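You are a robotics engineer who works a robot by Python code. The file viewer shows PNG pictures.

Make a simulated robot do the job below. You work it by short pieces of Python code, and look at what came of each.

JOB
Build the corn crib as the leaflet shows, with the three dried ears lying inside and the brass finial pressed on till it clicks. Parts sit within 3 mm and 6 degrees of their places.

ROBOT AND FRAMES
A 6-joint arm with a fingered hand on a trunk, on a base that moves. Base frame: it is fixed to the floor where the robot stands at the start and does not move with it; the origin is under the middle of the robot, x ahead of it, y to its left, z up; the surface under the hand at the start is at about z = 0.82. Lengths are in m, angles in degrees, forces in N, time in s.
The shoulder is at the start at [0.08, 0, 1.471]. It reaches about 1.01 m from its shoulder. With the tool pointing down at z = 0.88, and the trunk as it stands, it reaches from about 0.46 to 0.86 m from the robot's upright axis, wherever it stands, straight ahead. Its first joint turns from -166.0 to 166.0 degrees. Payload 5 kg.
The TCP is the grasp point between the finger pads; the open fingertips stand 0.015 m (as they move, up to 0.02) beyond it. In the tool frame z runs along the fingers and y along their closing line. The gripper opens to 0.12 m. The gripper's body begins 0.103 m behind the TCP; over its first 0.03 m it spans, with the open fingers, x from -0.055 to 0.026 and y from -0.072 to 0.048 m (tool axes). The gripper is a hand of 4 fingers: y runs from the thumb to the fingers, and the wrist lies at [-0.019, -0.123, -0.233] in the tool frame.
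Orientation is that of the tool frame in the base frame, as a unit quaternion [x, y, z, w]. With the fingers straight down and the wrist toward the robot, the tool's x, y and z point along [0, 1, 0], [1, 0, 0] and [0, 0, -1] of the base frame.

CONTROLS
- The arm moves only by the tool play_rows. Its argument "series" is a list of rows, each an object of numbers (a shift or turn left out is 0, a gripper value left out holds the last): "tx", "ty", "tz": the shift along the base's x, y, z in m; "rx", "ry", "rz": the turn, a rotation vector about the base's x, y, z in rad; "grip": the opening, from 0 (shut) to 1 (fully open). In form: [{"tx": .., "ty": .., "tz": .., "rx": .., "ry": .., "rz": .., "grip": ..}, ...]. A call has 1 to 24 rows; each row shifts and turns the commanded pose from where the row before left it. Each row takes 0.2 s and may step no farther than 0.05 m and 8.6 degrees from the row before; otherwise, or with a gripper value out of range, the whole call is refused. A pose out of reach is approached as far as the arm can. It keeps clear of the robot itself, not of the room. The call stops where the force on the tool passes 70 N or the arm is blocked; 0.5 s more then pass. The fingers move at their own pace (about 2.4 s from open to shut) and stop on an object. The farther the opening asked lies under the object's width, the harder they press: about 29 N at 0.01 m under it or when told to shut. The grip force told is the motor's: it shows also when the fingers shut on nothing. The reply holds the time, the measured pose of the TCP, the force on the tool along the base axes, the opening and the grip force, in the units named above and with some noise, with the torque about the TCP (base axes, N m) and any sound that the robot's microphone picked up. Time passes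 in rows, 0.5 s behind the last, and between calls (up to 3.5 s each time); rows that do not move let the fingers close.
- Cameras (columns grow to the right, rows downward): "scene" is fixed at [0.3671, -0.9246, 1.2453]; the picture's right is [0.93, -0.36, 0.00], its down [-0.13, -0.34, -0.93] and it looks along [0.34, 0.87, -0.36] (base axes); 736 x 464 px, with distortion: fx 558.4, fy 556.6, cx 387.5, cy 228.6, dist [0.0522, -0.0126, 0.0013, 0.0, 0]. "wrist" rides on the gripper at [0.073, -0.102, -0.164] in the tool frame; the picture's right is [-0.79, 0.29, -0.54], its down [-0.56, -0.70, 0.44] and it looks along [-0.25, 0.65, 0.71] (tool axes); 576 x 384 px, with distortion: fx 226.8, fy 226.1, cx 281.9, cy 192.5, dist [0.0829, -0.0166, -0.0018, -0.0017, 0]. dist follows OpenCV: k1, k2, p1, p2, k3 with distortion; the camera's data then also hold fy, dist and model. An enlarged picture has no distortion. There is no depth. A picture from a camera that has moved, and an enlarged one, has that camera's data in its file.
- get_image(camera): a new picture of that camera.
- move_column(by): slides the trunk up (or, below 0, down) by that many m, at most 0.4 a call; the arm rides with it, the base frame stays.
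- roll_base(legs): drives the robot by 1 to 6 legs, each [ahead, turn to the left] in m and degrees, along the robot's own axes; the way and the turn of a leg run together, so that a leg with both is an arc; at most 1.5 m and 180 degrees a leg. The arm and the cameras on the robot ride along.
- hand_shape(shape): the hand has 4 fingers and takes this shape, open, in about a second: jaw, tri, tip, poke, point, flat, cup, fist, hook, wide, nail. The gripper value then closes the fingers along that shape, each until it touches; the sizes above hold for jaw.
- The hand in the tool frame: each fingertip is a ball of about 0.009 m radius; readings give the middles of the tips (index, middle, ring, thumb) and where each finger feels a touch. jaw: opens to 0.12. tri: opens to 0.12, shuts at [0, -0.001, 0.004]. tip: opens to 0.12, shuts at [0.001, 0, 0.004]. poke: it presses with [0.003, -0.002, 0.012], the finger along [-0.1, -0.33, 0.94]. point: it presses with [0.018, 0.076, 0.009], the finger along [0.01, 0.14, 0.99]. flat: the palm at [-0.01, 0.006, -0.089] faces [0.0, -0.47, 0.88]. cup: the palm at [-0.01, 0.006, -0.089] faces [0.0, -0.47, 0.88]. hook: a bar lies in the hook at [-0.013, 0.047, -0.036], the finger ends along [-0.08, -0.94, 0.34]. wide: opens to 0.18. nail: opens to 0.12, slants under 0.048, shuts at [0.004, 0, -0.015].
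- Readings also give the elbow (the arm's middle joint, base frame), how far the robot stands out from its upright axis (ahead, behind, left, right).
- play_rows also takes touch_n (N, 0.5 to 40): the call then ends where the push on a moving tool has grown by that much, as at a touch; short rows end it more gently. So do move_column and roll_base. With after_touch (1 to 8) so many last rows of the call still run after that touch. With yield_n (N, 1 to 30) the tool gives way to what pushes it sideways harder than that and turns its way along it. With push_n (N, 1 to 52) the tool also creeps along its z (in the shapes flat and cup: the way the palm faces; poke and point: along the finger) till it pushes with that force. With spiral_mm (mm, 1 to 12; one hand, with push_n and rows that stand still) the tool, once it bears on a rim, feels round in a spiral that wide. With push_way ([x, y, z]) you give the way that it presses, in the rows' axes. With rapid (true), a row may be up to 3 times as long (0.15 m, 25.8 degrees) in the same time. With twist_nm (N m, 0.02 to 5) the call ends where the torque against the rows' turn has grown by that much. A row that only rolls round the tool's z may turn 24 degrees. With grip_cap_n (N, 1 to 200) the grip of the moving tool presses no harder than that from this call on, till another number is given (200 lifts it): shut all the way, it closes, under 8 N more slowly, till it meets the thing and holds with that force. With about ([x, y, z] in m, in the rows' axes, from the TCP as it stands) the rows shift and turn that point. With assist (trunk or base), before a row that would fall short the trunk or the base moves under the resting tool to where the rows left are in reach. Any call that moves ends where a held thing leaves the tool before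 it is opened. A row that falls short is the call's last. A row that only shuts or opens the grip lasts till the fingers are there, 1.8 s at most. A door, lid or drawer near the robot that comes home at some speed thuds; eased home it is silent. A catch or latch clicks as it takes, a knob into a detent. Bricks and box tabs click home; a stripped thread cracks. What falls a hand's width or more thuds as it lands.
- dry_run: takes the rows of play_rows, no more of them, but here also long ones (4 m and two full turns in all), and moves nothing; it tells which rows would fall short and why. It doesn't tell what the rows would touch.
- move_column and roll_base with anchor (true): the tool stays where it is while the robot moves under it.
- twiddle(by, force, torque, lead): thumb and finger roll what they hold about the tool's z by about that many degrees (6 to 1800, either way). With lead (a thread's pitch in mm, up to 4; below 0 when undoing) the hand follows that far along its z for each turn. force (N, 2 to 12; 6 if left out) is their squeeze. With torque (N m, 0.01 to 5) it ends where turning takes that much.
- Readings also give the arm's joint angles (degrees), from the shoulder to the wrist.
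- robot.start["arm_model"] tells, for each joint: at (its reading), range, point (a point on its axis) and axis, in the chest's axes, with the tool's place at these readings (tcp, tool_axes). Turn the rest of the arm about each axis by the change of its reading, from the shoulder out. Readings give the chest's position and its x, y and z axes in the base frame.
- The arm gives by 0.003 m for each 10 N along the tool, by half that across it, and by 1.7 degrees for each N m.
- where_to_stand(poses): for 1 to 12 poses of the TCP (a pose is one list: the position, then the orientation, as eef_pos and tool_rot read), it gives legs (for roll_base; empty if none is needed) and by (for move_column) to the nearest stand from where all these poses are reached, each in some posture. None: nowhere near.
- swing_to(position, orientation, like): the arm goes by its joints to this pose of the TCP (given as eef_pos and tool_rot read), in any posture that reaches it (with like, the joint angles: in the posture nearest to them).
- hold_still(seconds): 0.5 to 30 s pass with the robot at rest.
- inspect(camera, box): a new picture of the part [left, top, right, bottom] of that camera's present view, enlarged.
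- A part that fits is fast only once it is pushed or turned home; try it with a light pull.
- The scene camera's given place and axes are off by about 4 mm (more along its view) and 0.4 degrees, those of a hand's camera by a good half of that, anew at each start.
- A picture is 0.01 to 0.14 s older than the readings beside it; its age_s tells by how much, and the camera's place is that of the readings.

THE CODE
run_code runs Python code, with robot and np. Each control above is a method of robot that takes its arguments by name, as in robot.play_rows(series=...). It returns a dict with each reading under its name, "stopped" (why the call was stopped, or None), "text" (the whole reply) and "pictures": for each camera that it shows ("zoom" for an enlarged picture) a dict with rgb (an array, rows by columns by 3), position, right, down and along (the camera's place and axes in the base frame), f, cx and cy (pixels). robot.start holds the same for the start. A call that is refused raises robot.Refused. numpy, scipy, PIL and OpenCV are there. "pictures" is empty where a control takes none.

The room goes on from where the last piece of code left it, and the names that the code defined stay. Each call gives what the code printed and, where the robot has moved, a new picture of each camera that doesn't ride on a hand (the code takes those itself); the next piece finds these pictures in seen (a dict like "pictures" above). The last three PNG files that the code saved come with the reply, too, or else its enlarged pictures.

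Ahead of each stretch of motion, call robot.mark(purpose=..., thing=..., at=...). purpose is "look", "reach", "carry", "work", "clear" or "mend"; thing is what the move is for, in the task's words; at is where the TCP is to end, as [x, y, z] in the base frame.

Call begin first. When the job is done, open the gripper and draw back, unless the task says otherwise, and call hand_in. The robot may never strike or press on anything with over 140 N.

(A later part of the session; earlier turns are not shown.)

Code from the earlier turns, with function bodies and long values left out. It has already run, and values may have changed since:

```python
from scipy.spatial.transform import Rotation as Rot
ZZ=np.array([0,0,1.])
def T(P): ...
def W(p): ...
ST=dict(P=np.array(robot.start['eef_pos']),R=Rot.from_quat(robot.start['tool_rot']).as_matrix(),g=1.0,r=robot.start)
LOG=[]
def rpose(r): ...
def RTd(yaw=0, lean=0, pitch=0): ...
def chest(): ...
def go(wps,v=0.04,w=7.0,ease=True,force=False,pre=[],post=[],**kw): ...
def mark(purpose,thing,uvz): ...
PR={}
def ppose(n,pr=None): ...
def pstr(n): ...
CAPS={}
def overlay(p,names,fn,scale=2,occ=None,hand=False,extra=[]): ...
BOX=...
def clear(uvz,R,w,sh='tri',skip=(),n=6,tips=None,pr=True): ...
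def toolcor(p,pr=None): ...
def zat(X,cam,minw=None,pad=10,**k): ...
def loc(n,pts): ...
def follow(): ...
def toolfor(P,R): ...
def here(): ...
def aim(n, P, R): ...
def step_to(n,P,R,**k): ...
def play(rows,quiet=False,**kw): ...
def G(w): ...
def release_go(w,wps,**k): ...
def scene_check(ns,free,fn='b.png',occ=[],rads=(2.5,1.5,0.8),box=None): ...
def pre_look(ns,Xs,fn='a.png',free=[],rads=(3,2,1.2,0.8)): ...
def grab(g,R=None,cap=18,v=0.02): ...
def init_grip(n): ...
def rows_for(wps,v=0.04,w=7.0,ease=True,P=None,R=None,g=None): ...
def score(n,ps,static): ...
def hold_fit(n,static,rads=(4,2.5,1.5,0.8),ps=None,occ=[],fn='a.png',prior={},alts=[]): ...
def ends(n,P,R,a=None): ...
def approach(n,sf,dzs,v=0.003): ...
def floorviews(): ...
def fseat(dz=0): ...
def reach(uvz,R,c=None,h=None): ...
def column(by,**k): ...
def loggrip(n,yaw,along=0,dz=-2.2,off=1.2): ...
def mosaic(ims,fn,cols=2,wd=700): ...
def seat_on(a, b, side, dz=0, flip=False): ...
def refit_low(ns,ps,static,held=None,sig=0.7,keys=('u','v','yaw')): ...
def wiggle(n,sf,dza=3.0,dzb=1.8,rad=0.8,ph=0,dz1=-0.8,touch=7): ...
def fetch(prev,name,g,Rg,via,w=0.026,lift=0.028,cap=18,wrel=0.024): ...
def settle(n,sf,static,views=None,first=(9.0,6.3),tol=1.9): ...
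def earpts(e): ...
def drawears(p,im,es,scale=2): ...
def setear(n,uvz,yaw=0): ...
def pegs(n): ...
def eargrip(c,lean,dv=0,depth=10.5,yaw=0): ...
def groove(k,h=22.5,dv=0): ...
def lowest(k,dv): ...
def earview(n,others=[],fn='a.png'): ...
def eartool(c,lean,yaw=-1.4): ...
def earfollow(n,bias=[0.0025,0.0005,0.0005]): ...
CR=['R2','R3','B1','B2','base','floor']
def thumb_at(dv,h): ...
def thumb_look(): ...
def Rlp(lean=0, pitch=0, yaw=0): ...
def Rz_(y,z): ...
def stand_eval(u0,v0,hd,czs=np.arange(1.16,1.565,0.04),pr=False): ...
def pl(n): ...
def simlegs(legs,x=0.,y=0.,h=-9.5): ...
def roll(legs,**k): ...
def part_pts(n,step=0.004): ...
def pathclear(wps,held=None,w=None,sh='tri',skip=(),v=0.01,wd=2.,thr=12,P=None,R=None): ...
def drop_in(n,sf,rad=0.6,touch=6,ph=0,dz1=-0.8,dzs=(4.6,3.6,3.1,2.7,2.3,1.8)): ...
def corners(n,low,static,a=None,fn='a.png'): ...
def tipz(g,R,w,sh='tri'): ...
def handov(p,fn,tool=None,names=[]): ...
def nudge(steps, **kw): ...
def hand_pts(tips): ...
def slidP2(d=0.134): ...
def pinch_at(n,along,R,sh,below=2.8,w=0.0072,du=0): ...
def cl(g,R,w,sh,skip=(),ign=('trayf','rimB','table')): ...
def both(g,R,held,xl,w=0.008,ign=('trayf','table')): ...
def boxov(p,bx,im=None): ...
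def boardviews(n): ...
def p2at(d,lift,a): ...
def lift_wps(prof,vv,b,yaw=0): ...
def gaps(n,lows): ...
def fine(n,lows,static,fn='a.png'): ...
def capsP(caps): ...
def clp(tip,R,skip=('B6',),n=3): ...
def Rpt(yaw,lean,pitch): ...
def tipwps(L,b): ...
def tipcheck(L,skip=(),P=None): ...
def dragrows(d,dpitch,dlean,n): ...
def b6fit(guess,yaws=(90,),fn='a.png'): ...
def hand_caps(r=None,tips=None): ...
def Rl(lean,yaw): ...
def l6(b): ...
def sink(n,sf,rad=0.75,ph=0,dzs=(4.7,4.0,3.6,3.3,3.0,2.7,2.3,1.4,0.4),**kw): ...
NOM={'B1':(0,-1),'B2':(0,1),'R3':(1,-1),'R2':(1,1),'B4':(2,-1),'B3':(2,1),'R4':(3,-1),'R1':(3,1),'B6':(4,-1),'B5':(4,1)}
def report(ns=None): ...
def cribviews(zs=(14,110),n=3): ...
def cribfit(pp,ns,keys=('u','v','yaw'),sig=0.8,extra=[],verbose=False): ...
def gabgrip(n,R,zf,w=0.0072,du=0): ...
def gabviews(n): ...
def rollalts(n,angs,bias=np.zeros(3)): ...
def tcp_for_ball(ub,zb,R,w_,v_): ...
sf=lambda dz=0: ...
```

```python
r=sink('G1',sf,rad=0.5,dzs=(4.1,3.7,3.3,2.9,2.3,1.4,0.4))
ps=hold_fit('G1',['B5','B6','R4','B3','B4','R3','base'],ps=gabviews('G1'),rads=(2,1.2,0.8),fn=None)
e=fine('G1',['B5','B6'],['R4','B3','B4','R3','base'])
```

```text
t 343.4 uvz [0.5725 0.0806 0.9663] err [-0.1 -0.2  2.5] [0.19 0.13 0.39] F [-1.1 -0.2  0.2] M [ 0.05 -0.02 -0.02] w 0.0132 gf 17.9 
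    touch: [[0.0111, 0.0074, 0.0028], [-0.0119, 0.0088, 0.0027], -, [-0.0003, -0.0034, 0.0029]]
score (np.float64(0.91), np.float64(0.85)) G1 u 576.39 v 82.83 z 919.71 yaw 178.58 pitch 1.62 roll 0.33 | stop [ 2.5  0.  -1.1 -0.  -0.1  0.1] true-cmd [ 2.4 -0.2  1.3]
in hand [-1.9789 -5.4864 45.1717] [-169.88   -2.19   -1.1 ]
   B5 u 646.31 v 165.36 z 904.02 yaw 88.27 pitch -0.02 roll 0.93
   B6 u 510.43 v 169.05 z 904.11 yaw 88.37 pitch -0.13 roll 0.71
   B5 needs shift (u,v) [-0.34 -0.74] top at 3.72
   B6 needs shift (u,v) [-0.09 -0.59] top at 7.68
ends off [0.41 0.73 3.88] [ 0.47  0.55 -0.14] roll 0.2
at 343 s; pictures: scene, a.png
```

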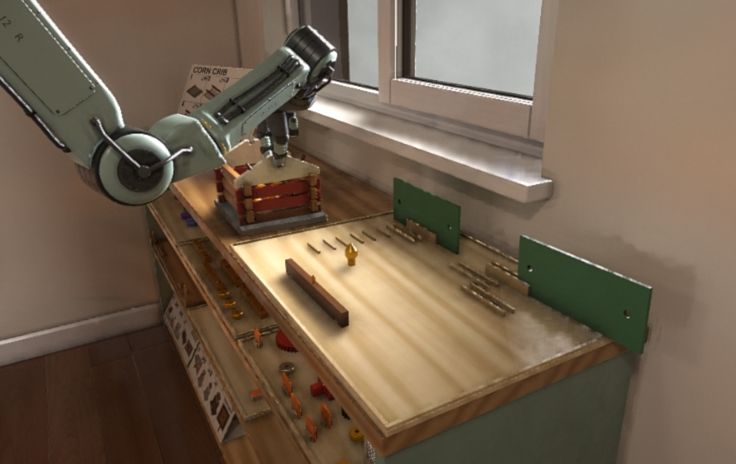

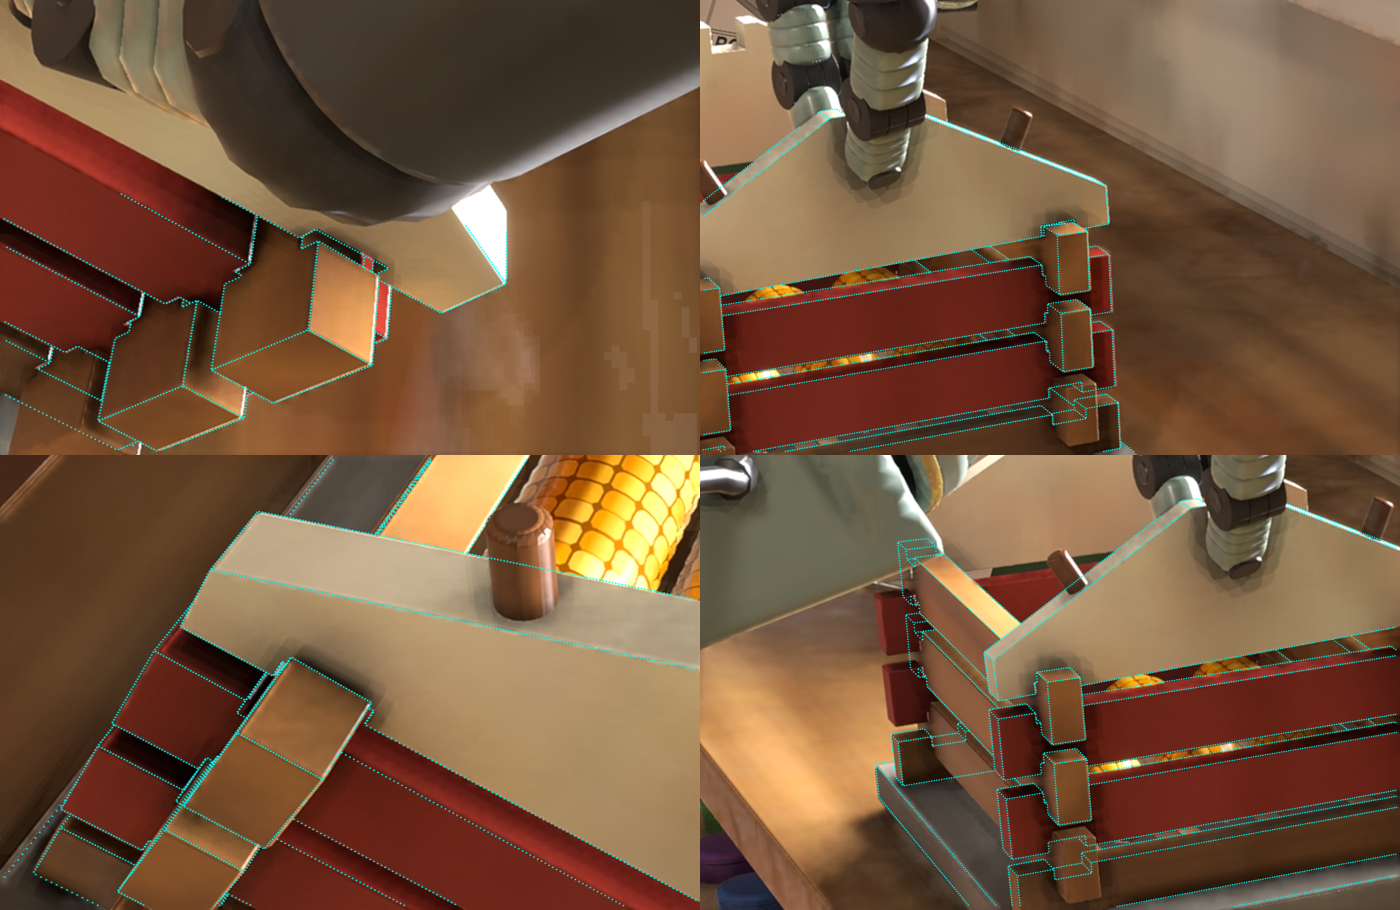

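```python
r=nudge([(-0.1,-0.75,0.1,-0.55),(0,0,0),(0,0,-0.7,0,0,0.6),(0,0.15,-0.9,0.1,0,0.9)])
follow()
ps=hold_fit('G1',['B5','B6','R4','B3','B4','R3','base'],ps=gabviews('G1'),rads=(3,2,1.2,0.8),fn=None,alts=[sf(0)])
e=fine('G1',['B5','B6'],['R4','B3','B4','R3','base'])
```

```text
t 344.3 uvz [0.5721 0.0805 0.9658] err [-0.3  0.2  3.5] [ 0.52 -0.29 -0.12] F [ 0.5 -1.4  4.5] M [-0.03 -0.02 -0.01] w 0.0132 gf 17.9 
    touch: [[0.0109, 0.0078, 0.0024], [-0.0123, 0.0091, 0.0033], -, [0.0003, -0.004, 0.003]]
score (np.float64(0.91), np.float64(0.88)) G1 u 576.52 v 82.86 z 919.74 yaw 178.60 pitch 1.66 roll 0.11 | stop [ 2.7 -0.2 -0.9  0.  -0.1  0.2] true-cmd [2.4 0.  2.6]
in hand [-3.0662 -5.2578 44.8825] [-169.78   -3.22   -2.12]
   B5 u 646.36 v 165.37 z 904.02 yaw 88.26 pitch -0.02 roll 0.81
   B6 u 510.38 v 169.07 z 904.11 yaw 88.36 pitch -0.13 roll 0.82
   B5 needs shift (u,v) [-0.31 -0.85] top at 3.78
   B6 needs shift (u,v) [-0.07 -0.6 ] top at 7.77
ends off [0.39 0.84 3.82] [ 0.44  0.58 -0.23] roll 0.0
at 344 s; pictures: scene, a.png
```

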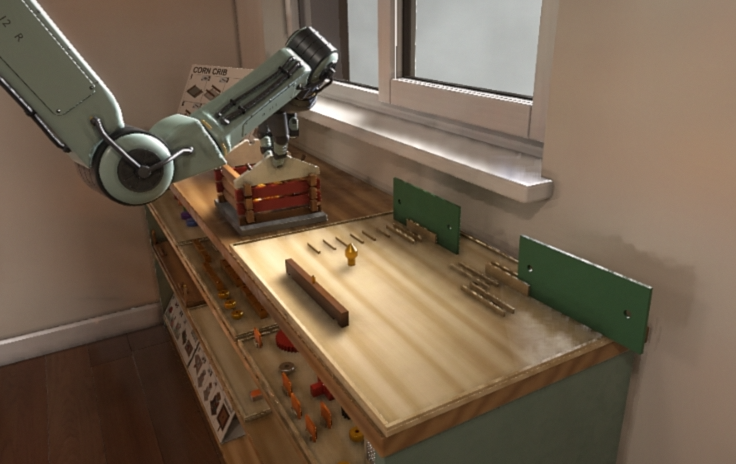

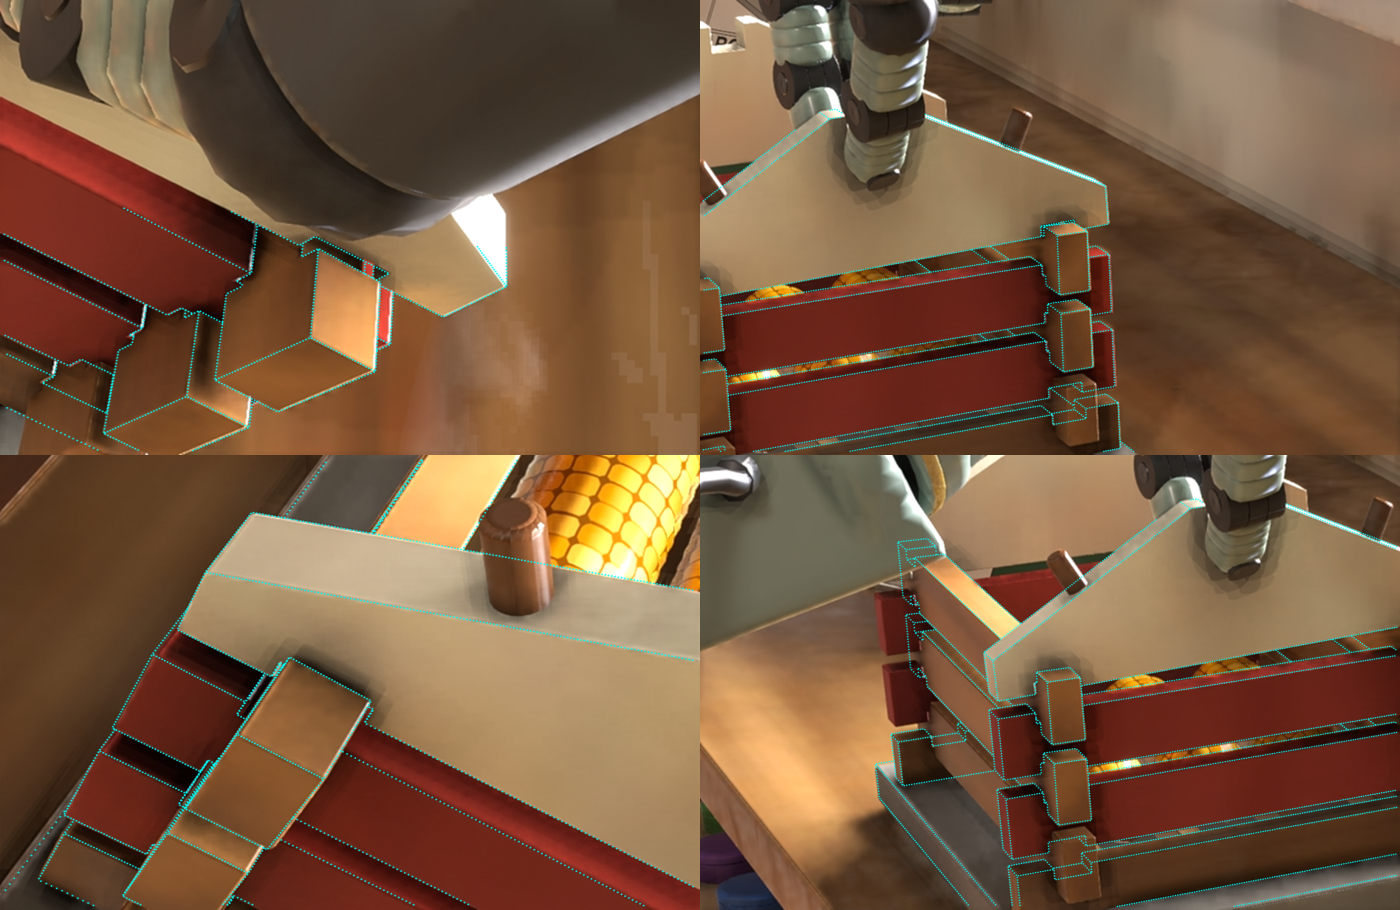

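```python
r=nudge([(0,0,3.0),(0,-0.7,0.3,-0.3),(0,-0.5,0,-0.2),(0,0,-1.0),(0,0.15,-1.2),(0,0.25,-1.4,0.2)])
follow()
ps=hold_fit('G1',['B5','B6','R4','B3','B4','R3','base'],ps=gabviews('G1'),rads=(3,2,1.2,0.8),fn=None,alts=[sf(0)])
e=fine('G1',['B5','B6'],['R4','B3','B4','R3','base'])
```

```text
t 345.6 uvz [0.5734 0.0798 0.9633] err [1.  0.4 1.3] [ 0.43 -0.02 -0.14] F [ 0.1 -0.4 -0.6] M [-0.01 -0.07  0.04] w 0.0131 gf 17.6 
    touch: [[0.011, 0.0083, 0.0025], [-0.0118, 0.0091, 0.003], -, [0.0004, -0.0044, 0.0038]]
score (np.float64(0.94), np.float64(0.89)) G1 u 576.05 v 82.34 z 917.68 yaw 178.03 pitch 0.05 roll -0.82 | stop [ 2.1 -0.8  0.1 -0.  -0.1  0.1] true-cmd [ 3.1 -0.5  1.4]
in hand [-1.9489 -4.5662 45.5817] [-170.84   -1.82   -1.77]
   B5 u 646.36 v 165.46 z 904.02 yaw 88.30 pitch -0.02 roll 1.09
   B6 u 510.35 v 169.14 z 904.11 yaw 88.39 pitch -0.13 roll 0.94
   B5 needs shift (u,v) [0.15 0.51] top at 7.74
   B6 needs shift (u,v) [ 0.21 -0.52] top at 7.87
ends off [-0.12 -0.39 -0.15] [-0.08  0.63 -0.33] roll -0.9
at 346 s; pictures: scene, a.png
```

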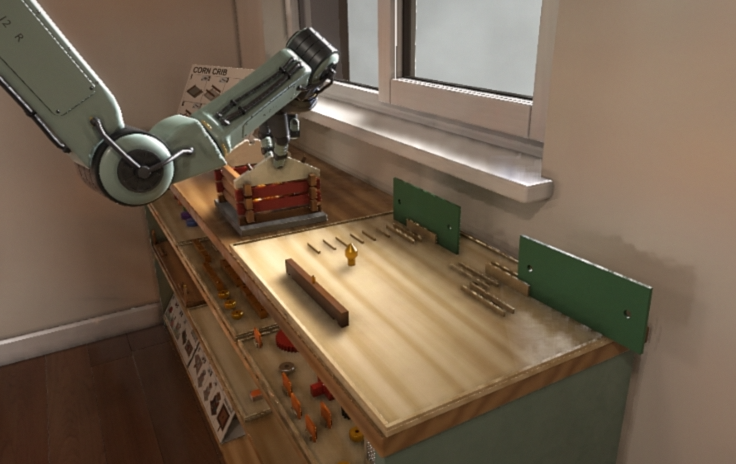

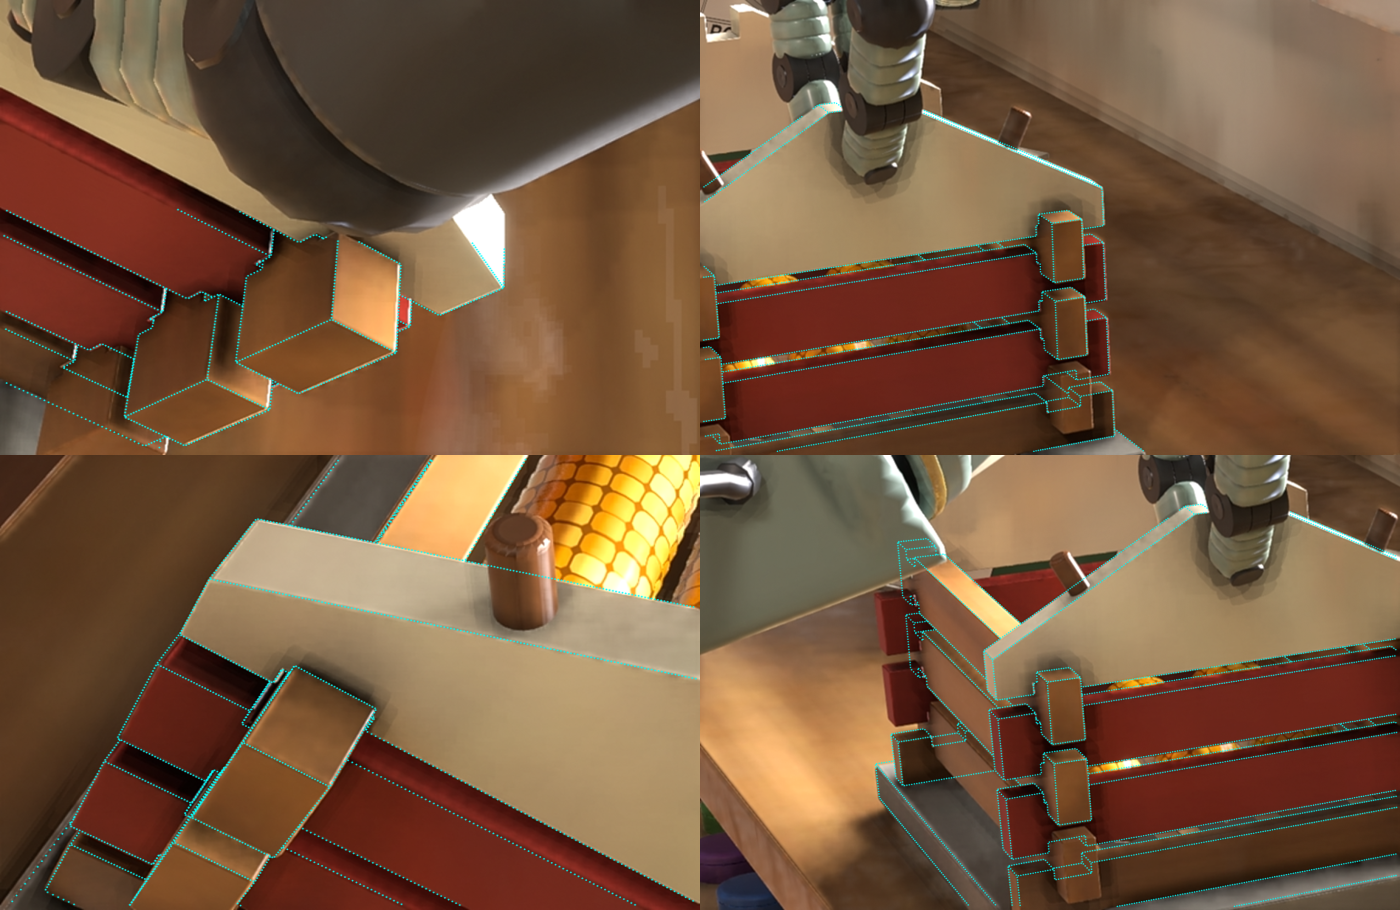

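```python
CR.append('G1'); pegs('G1'); report(list(NOM))
print(pstr('ridge')); print(chest())
for al in (32,30,25):
  for lean in (0,10,-10):
    g,Rg=loggrip('ridge',-90,al)
    Rg=RTd(0,lean)
    print(al,lean,np.round(g*1000,1),reach(g,Rg), reach([0.579,0.167+al/1000,0.978],RTd(-1.5,lean)))
print(list(CAPS))
```

```text
B1 off [-0.75 -1.34  0.34] |1.6| yaw 0.07 roll 0.0
   B2 off [-0.16 -0.34  0.13] |0.4| yaw -0.14 roll 0.0
   R3 off [-1.28 -0.57  0.17] |1.4| yaw 0.04 roll 0.4
   R2 off [-0.58 -0.63  0.12] |0.9| yaw -0.16 roll -0.1
   B4 off [-1.04 -0.67  0.08] |1.2| yaw -0.25 roll 1.2
   B3 off [-1.   -0.89  0.14] |1.3| yaw -0.26 roll 0.7
   R4 off [-1.23 -0.54  0.47] |1.4| yaw -0.03 roll -0.9
   R1 off [-0.4  -0.36  0.5 ] |0.7| yaw -0.23 roll -0.2
   B6 off [-0.6   0.01  0.48] |0.8| yaw -0.14 roll 0.9
   B5 off [-0.61 -0.19  0.39] |0.8| yaw -0.23 roll 1.1
   G2 off [-0.44  0.4   0.79] |1.0| yaw -0.45 roll 0.6
   G1 off [-0.67 -0.    0.08] |0.7| yaw -0.50 roll -0.9
ridge u 502.99 v -252.55 z 827.82 yaw 89.99 pitch 0.00 roll 0.00
(array([ 0.0511, -0.1929,  1.4101]), 4.5)
32 0 [ 504.2 -220.5  849.4] (25, [2, -12, 122, 4, -73, -7]) (20, [-52, 27, 95, -27, -95, 40])
32 10 [ 504.2 -220.5  849.4] (24, [3, -18, 123, 7, -58, -9]) (27, [-56, 22, 98, -35, -88, 43])
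32 -10 [ 504.2 -220.5  849.4] (28, [1, -5, 119, 3, -87, -5]) (13, [-49, 32, 90, -19, -101, 39])
30 0 [ 504.2 -222.5  849.4] (25, [2, -12, 122, 5, -73, -7]) (20, [-52, 27, 95, -27, -95, 40])
30 10 [ 504.2 -222.5  849.4] (24, [3, -18, 123, 7, -58, -10]) (27, [-56, 22, 98, -35, -88, 43])
30 -10 [ 504.2 -222.5  849.4] (28, [1, -5, 119, 3, -87, -6]) (13, [-49, 32, 90, -19, -101, 38])
25 0 [ 504.2 -227.5  849.4] (25, [3, -12, 122, 5, -73, -8]) (19, [-52, 26, 96, -27, -95, 39])
25 10 [ 504.2 -227.5  849.4] (24, [5, -18, 123, 8, -58, -11]) (27, [-55, 22, 99, -35, -88, 43])
25 -10 [ 504.2 -227.5  849.4] (28, [2, -5, 119, 3, -87, -7]) (13, [-49, 31, 91, -19, -102, 38])
['finial', 'G1pegs', 'G2pegs', 'pin', 'E1', 'E2', 'E3']
at 346 s; pictures: none, as the robot has not moved
```

```python
print(CAPS['pin'])
for al in (0,10,16,22,30):
    g,Rg=loggrip('ridge',-90,al)
    for w_ in (0.0116,0.032): clear(g,Rg,w_,skip=('ridge',),n=3)
print(Rg, T(Rg[:,0]),T(Rg[:,1]))
print(BOX)
p=zat(part_pts('ridge')@ppose('ridge')[1].T+ppose('ridge')[0],'scene'); overlay(p,['ridge'],'a.png')
```

```text
[(array([ 0.5378, -0.1661,  0.8518]), array([ 0.5378, -0.1661,  0.8608]), 0.003)]
[ 504.2 -252.5  849.4] [(1.8, 'pin', 't3'), (4.8, 'trayf', 'in'), (8.8, 'table', 'in')]
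[ 504.2 -252.5  849.4] [(4.8, 'trayf', 'in'), (8.8, 'table', 'in'), (11.5, 'pin', 't3')]
[ 504.2 -242.5  849.4] [(4.8, 'trayf', 'in'), (4.9, 'pin', 't3'), (8.8, 'table', 'in')]
[ 504.2 -242.5  849.4] [(4.8, 'trayf', 'in'), (8.8, 'table', 'in'), (13.5, 'pin', 't3')]
[ 504.2 -236.5  849.4] [(4.8, 'trayf', 'in'), (6.2, 'pin', 'm3'), (8.8, 'table', 'in')]
[ 504.2 -236.5  849.4] [(4.8, 'trayf', 'in'), (8.8, 'table', 'in'), (15.7, 'pin', 'm3')]
[ 504.2 -230.5  849.4] [(4.8, 'trayf', 'in'), (8.5, 'pin', 'm3'), (8.8, 'table', 'in')]
[ 504.2 -230.5  849.4] [(4.8, 'trayf', 'in'), (8.8, 'table', 'in'), (17.3, 'pin', 'm3')]
[ 504.2 -222.5  849.4] [(4.8, 'trayf', 'in'), (8.8, 'table', 'in'), (13.5, 'pin', 'm3')]
[ 504.2 -222.5  849.4] [(4.8, 'trayf', 'in'), (8.8, 'table', 'in'), (17.8, 'pin', 'rD')]
[[-0.1649  0.9863  0.    ]
 [ 0.9863  0.1649  0.    ]
 [ 0.      0.     -1.    ]] [0.0002 1.     0.    ] [ 1.     -0.0002  0.    ]
{'table': (441, 878, -571, 1100, 0, 823.5), 'trayf': (446, 857, -569, 9, 820, 827.5), 'rimF': (446, 451, -569, 9, 820, 834.5), 'rimB': (852, 858, -569, 9, 820, 834.5), 'rimR': (446, 858, -569, -564, 820, 834.5), 'rimL': (446, 858, 4, 10, 820, 834.5), 'wall': (889, 1000, -1500, 1500, 0, 2500), 'sill': (829.5, 900, -356, 1200, 949, 981), 'leaflet': (600, 830, 430, 850, 820, 1110), 'rP1a': (783.3, 787.3, -182, -81.5, 820, 847), 'rP1b': (794.6, 798.6, -182, -81.5, 820, 847), 'rP2a': (782.3, 786.3, -426, -325.5, 820, 847), 'rP2b': (793.6, 797.6, -426, -325.5, 820, 847), 'rG1a': (748.5, 752, -159, -59, 820, 834), 'rG1b': (765, 768.5, -159, -59, 820, 834), 'rG2a': (711.5, 715, -452, -352, 820, 834), 'rG2b': (728, 731.5, -452, -352, 820, 834), 'rXa': (742, 745.5, -379, -279, 820, 834), 'rXb': (759, 763, -379, -279, 820, 834), 'c0a': (574.5, 579.2, -108, -56, 820, 832.4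), 'c0b': (607.2, 611.9000000000001, -108, -56, 820, 832.4), 'c1a': (633.5999999999999, 638.3, -108, -56, 820, 832.4), 'c1b': (666.3, 671.0, -108, -56, 820, 832.4), 'c2a': (692.5, 697.2, -108, -56, 820, 832.4), 'c2b': (725.2, 729.9000000000001, -108, -56, 820, 832.4)}
at 346 s; pictures: a.png
```

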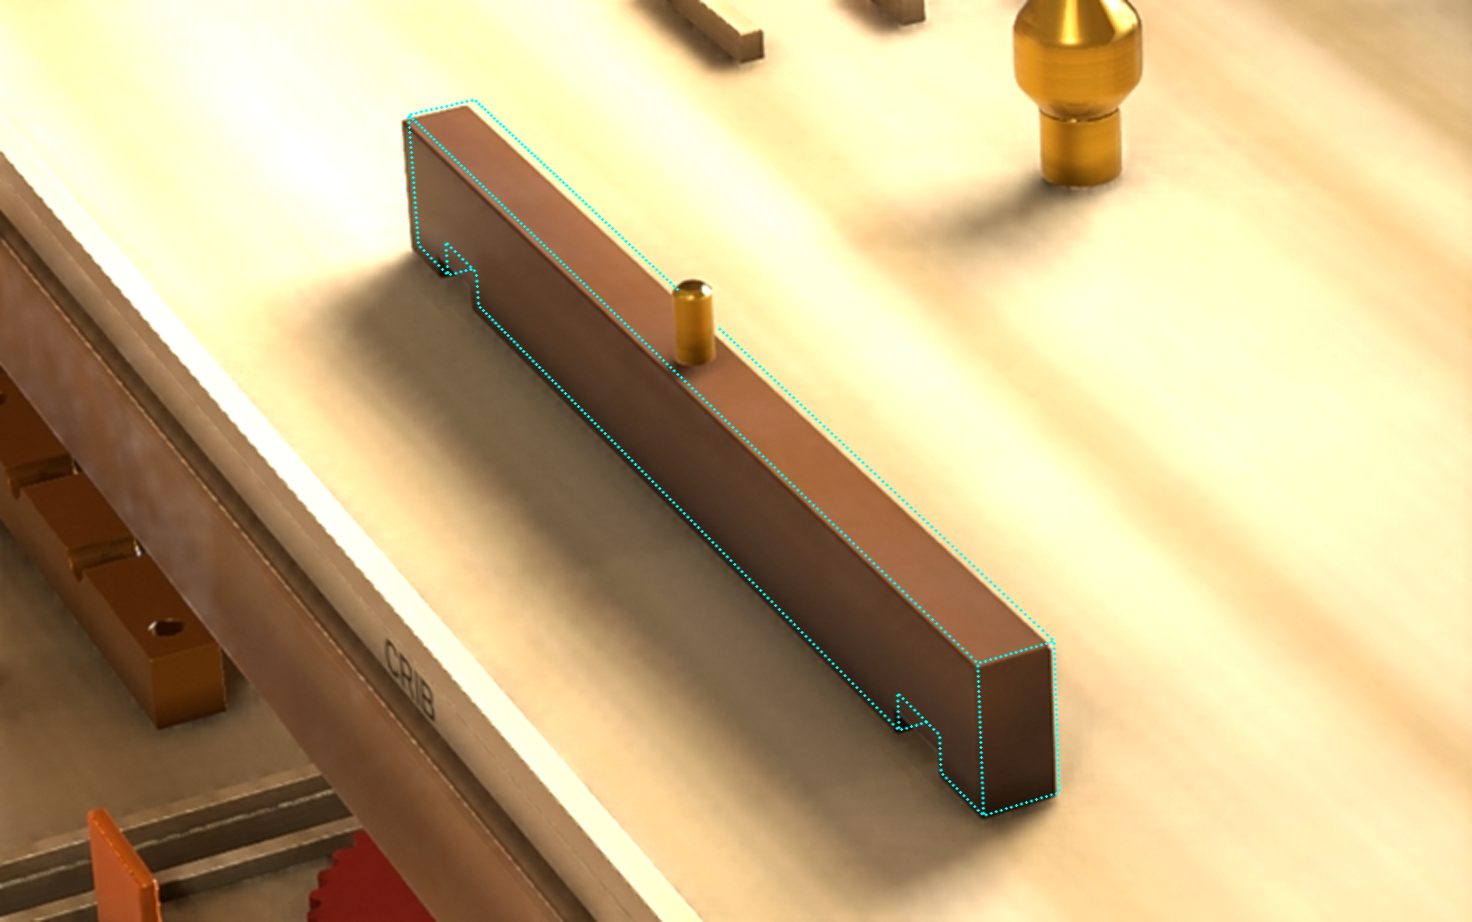

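```python
p=scene_check(['ridge'],['ridge.u','ridge.v','ridge.yaw','ndr','hr'],fn='b.png')
g,Rg=loggrip('ridge',-90,8)
h=here(); 
wps=[(h+[0,0,0.036],ST['R'],0.027,0.025),(np.array([0.55,0.0,1.0]),RTd(70,8),0.03),(np.array([0.51,-0.17,0.94]),RTd(15,2),0.034),(g+[-0.001,0,0.036],Rg,0.034)]
g0=ST['g']; ST['g']=0.025/0.12; pathclear(wps); ST['g']=g0
```

```text
fit n=227 med|res| 0.11 mm ridge.u=501.88(0.08) ridge.v=-253.23(0.20) ridge.yaw=90.18(0.04) ndr=3.74(0.29) hr=23.52(0.15)
hand {'G1': (4.8, 'i3', [572, 79, 972])}
reach 13
at 346 s; pictures: b.png
```

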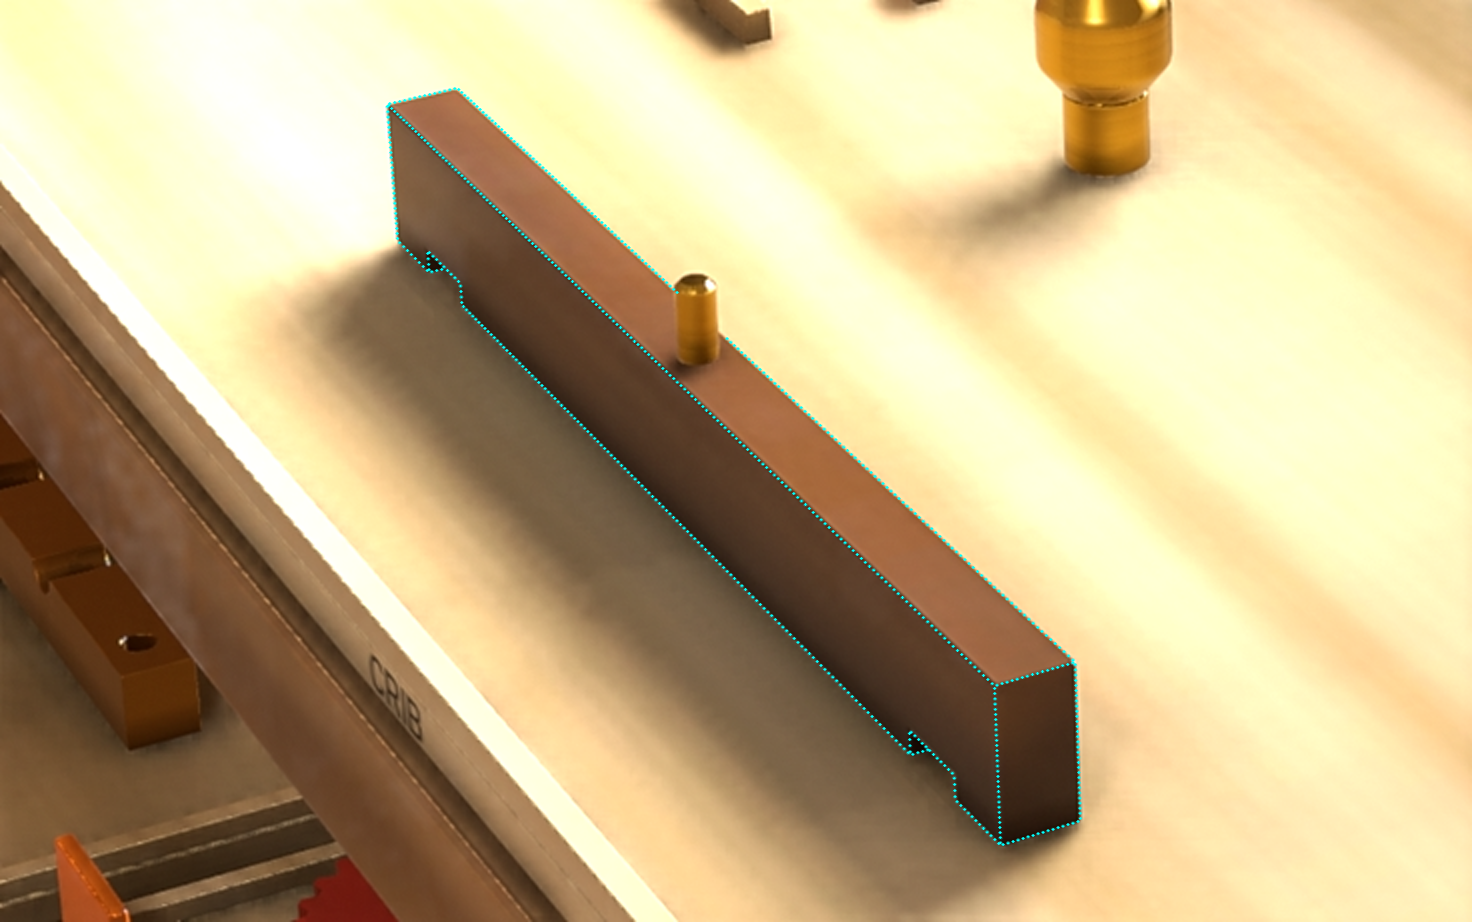

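```python
mark('clear','near gable',wps[0][0])
g,Rg=loggrip('ridge',-90,8)
wps[-1]=(g+[-0.001,0,0.036],Rg,0.034)
rows,poses=rows_for(wps,g=0.025/0.12); print(len(rows))
r=play([G(0.025)]+rows[:2],quiet=True)
mark('reach','ridge beam',g)
r=play(rows[2:])
ps=pre_look(['ridge'],[loc('ridge',[[s*x,y,z] for x in (60,105) for y in (-8,8) for z in (0,24)]) for s in (-1,1)]+[loc('ridge',[[x,0,z] for x in (-40,40) for z in (0,35)])],free=['ridge.u','ridge.v','ridge.yaw'])
```

```text
16
t 350.8 uvz [ 0.504  -0.2454  0.8856] err [ 2.  -0.1  0.5] [ 0.38 -0.28 -0.03] F [ 0.2  0.9 -0.8] M [-0.02 -0.02 -0.01] w 0.0344 gf 0.0 
fit n=359 med|res| 0.17 mm ridge.u=503.68(0.71) ridge.v=-253.24(0.71) ridge.yaw=90.28(0.10)
   stop [-0.41  0.01 -0.13  0.01 -0.02  0.  ] true-cmd [ 1.56 -0.12  0.34] [ 0.39 -0.39 -0.05]
at 351 s; pictures: scene, a.png
```

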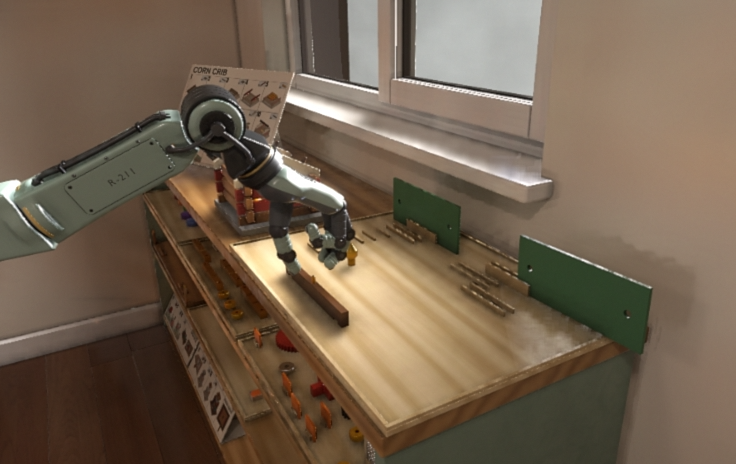

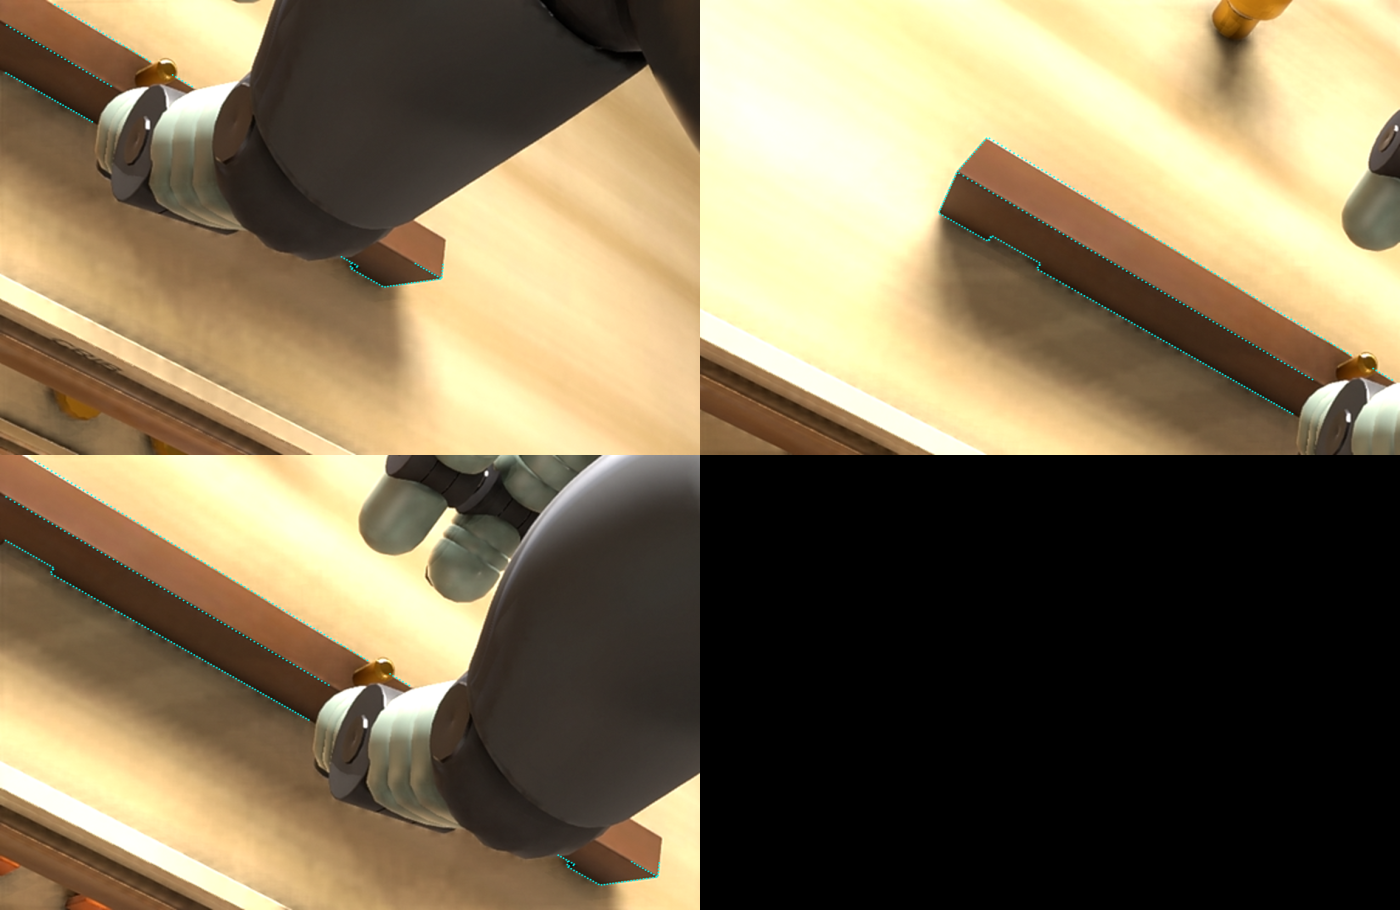

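```python
fX=W(np.array([[606+a,-179+b,z] for a in (-15,15) for b in (-15,15) for z in (826,870)])/1000)
FINW=zat(fX,'wrist',minw=100); FINS=zat(fX,'scene')
g,Rg=loggrip('ridge',-90,8)
P,R=toolcor(ps[0]); b=T(P-ST['P'])
r=go([(g-b+[0,0,0.012],Rg,0.028,0.02),(g-b,Rg,0.024,0.012)],post=[dict(grip=0.0),{},{}],grip_cap_n=18)
init_grip('ridge')
ps=hold_fit('ridge',[],alts=rollalts('ridge',(-4,4)))
```

```text
t 353.9 uvz [ 0.5049 -0.2449  0.8494] err [1.6 0.2 0.6] [ 0.21 -0.42  0.03] F [-0.   0.5  0.2] M [-0.03  0.    0.03] w 0.0086 gf 18.0 
    touch: [[0.0108, 0.0046, 0.003], [-0.0119, 0.0041, 0.0048], -, [0.0, -0.0074, 0.0034]]
pushed -0.7
score (np.float64(0.97), np.float64(0.99)) ridge u 502.97 v -252.98 z 827.29 yaw 88.17 pitch 0.26 roll 2.38 | stop [-0.3  0.  -0.6  0.   0.  -0. ] true-cmd [ 1.3  0.2 -0. ]
in hand [-8.2316 -1.791  21.4061] [-177.24   -0.6     1.98]
at 354 s; pictures: scene, a.png
```

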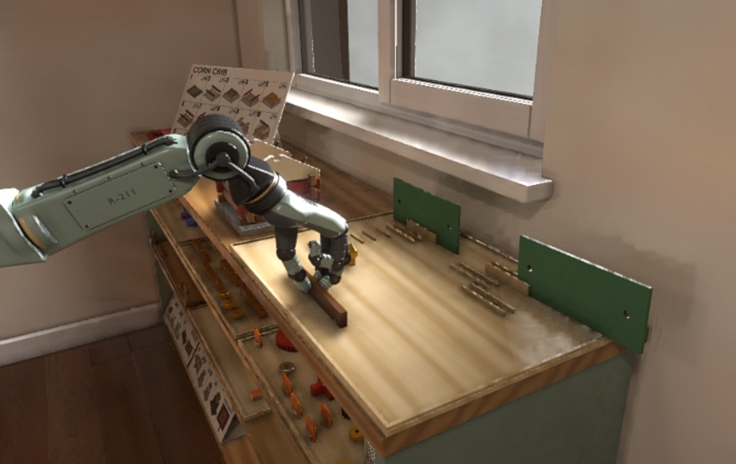

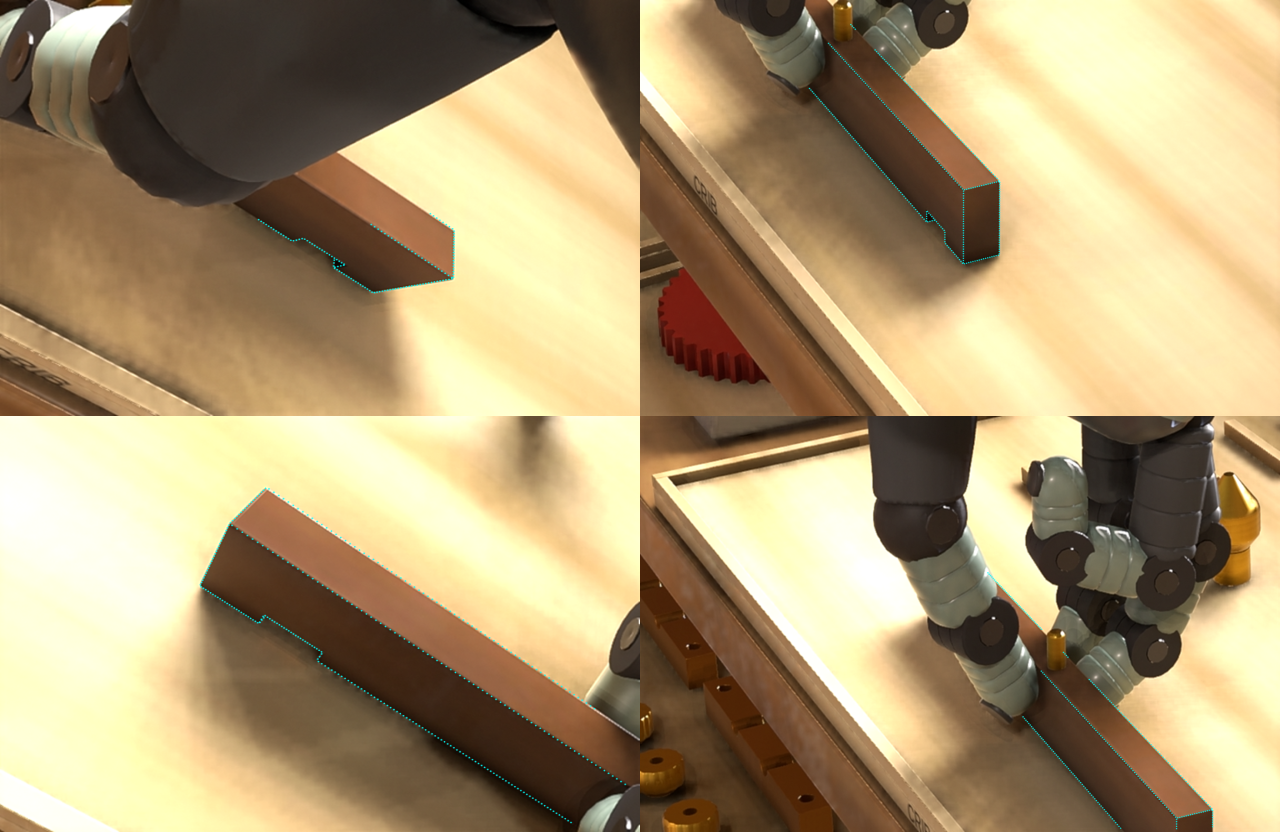

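```python
def sfr(dz=0):
    zf=PR['gH']-PR['gn']; a=loc('G1',[0,0,zf])[0]; b=loc('G2',[0,0,zf])[0]; x=b-a; x[2]=0; x/=np.linalg.norm(x)
    return (a+b)/2+[0,0,(dz-PR['ndr'])/1000],np.c_[x,np.cross(ZZ,x),ZZ]
sf=sfr
print(T(sf(0)[0])); CAPS.pop('pin',None)
t1,R1_=toolfor(*sf(18)); bias=np.array([2.8,0.5,1])/1000
h=here()
wps=[(h+[0,0,0.03],ST['R'],None,0.02),(np.array([0.53,-0.16,0.975]),R1_),(np.array([0.565,-0.03,1.018]),R1_),(t1-bias+[0,-0.02,0.013],R1_),(t1-bias,R1_,None,0.015)]
pathclear(wps,held='ridge',w=0.0086)
```

```text
[0.5783 0.1675 0.9584]
hand {}
part {'trayf': (8.3, [503, -245, 859]), 'G2': (3.1, [576, 175, 997]), 'G1': (3.8, [576, 175, 997])}
reach 12
at 354 s; pictures: none, as the robot has not moved
```

```python
mark('carry','ridge beam',toolfor(*sf(0))[0]-bias)
r=go(wps); follow()
STAT=['G1','G2','B6','B5','R4','B4','base']
ps=hold_fit('ridge',STAT,alts=rollalts('ridge',(-3,3),bias-0.001))
e=fine('ridge',['G1','G2'],['B6','B5','R4','B4','R1','R3','base'],fn='b.png')
```

```text
t 357.5 uvz [0.5775 0.1769 0.9985] err [1.4 1.9 1.6] [ 0.2  -0.37 -0.18] F [ 0.3  0.2 -0.1] M [ 0.01  0.02 -0.03] w 0.008 gf 18.0 
    touch: [[0.0113, 0.0043, 0.0037], [-0.0112, 0.004, 0.0043], -, [-0.0003, -0.0066, 0.0021]]
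score (np.float64(0.93), np.float64(0.88)) ridge u 577.48 v 167.69 z 978.42 yaw 89.13 pitch -1.01 roll 0.17 | stop [ 0.7 -1.   1.2  0.1  0.  -0.1] true-cmd [2.1 0.8 2.8]
in hand [-8.4708 -1.9039 21.1117] [-176.77    0.14    1.11]
   G1 u 576.15 v 82.27 z 917.68 yaw 177.98 pitch 0.08 roll -0.53
   G2 u 580.57 v 252.29 z 918.38 yaw 178.45 pitch 0.28 roll 0.35
   G1 needs shift (u,v) [-0.18 -0.54] top at -5.08
   G2 needs shift (u,v) [1.05 0.22] top at -6.89
ends off [ 0.16  0.05 18.41] [-1.07  0.06 20.92] roll 0.1
at 358 s; pictures: scene, a.png, b.png
```

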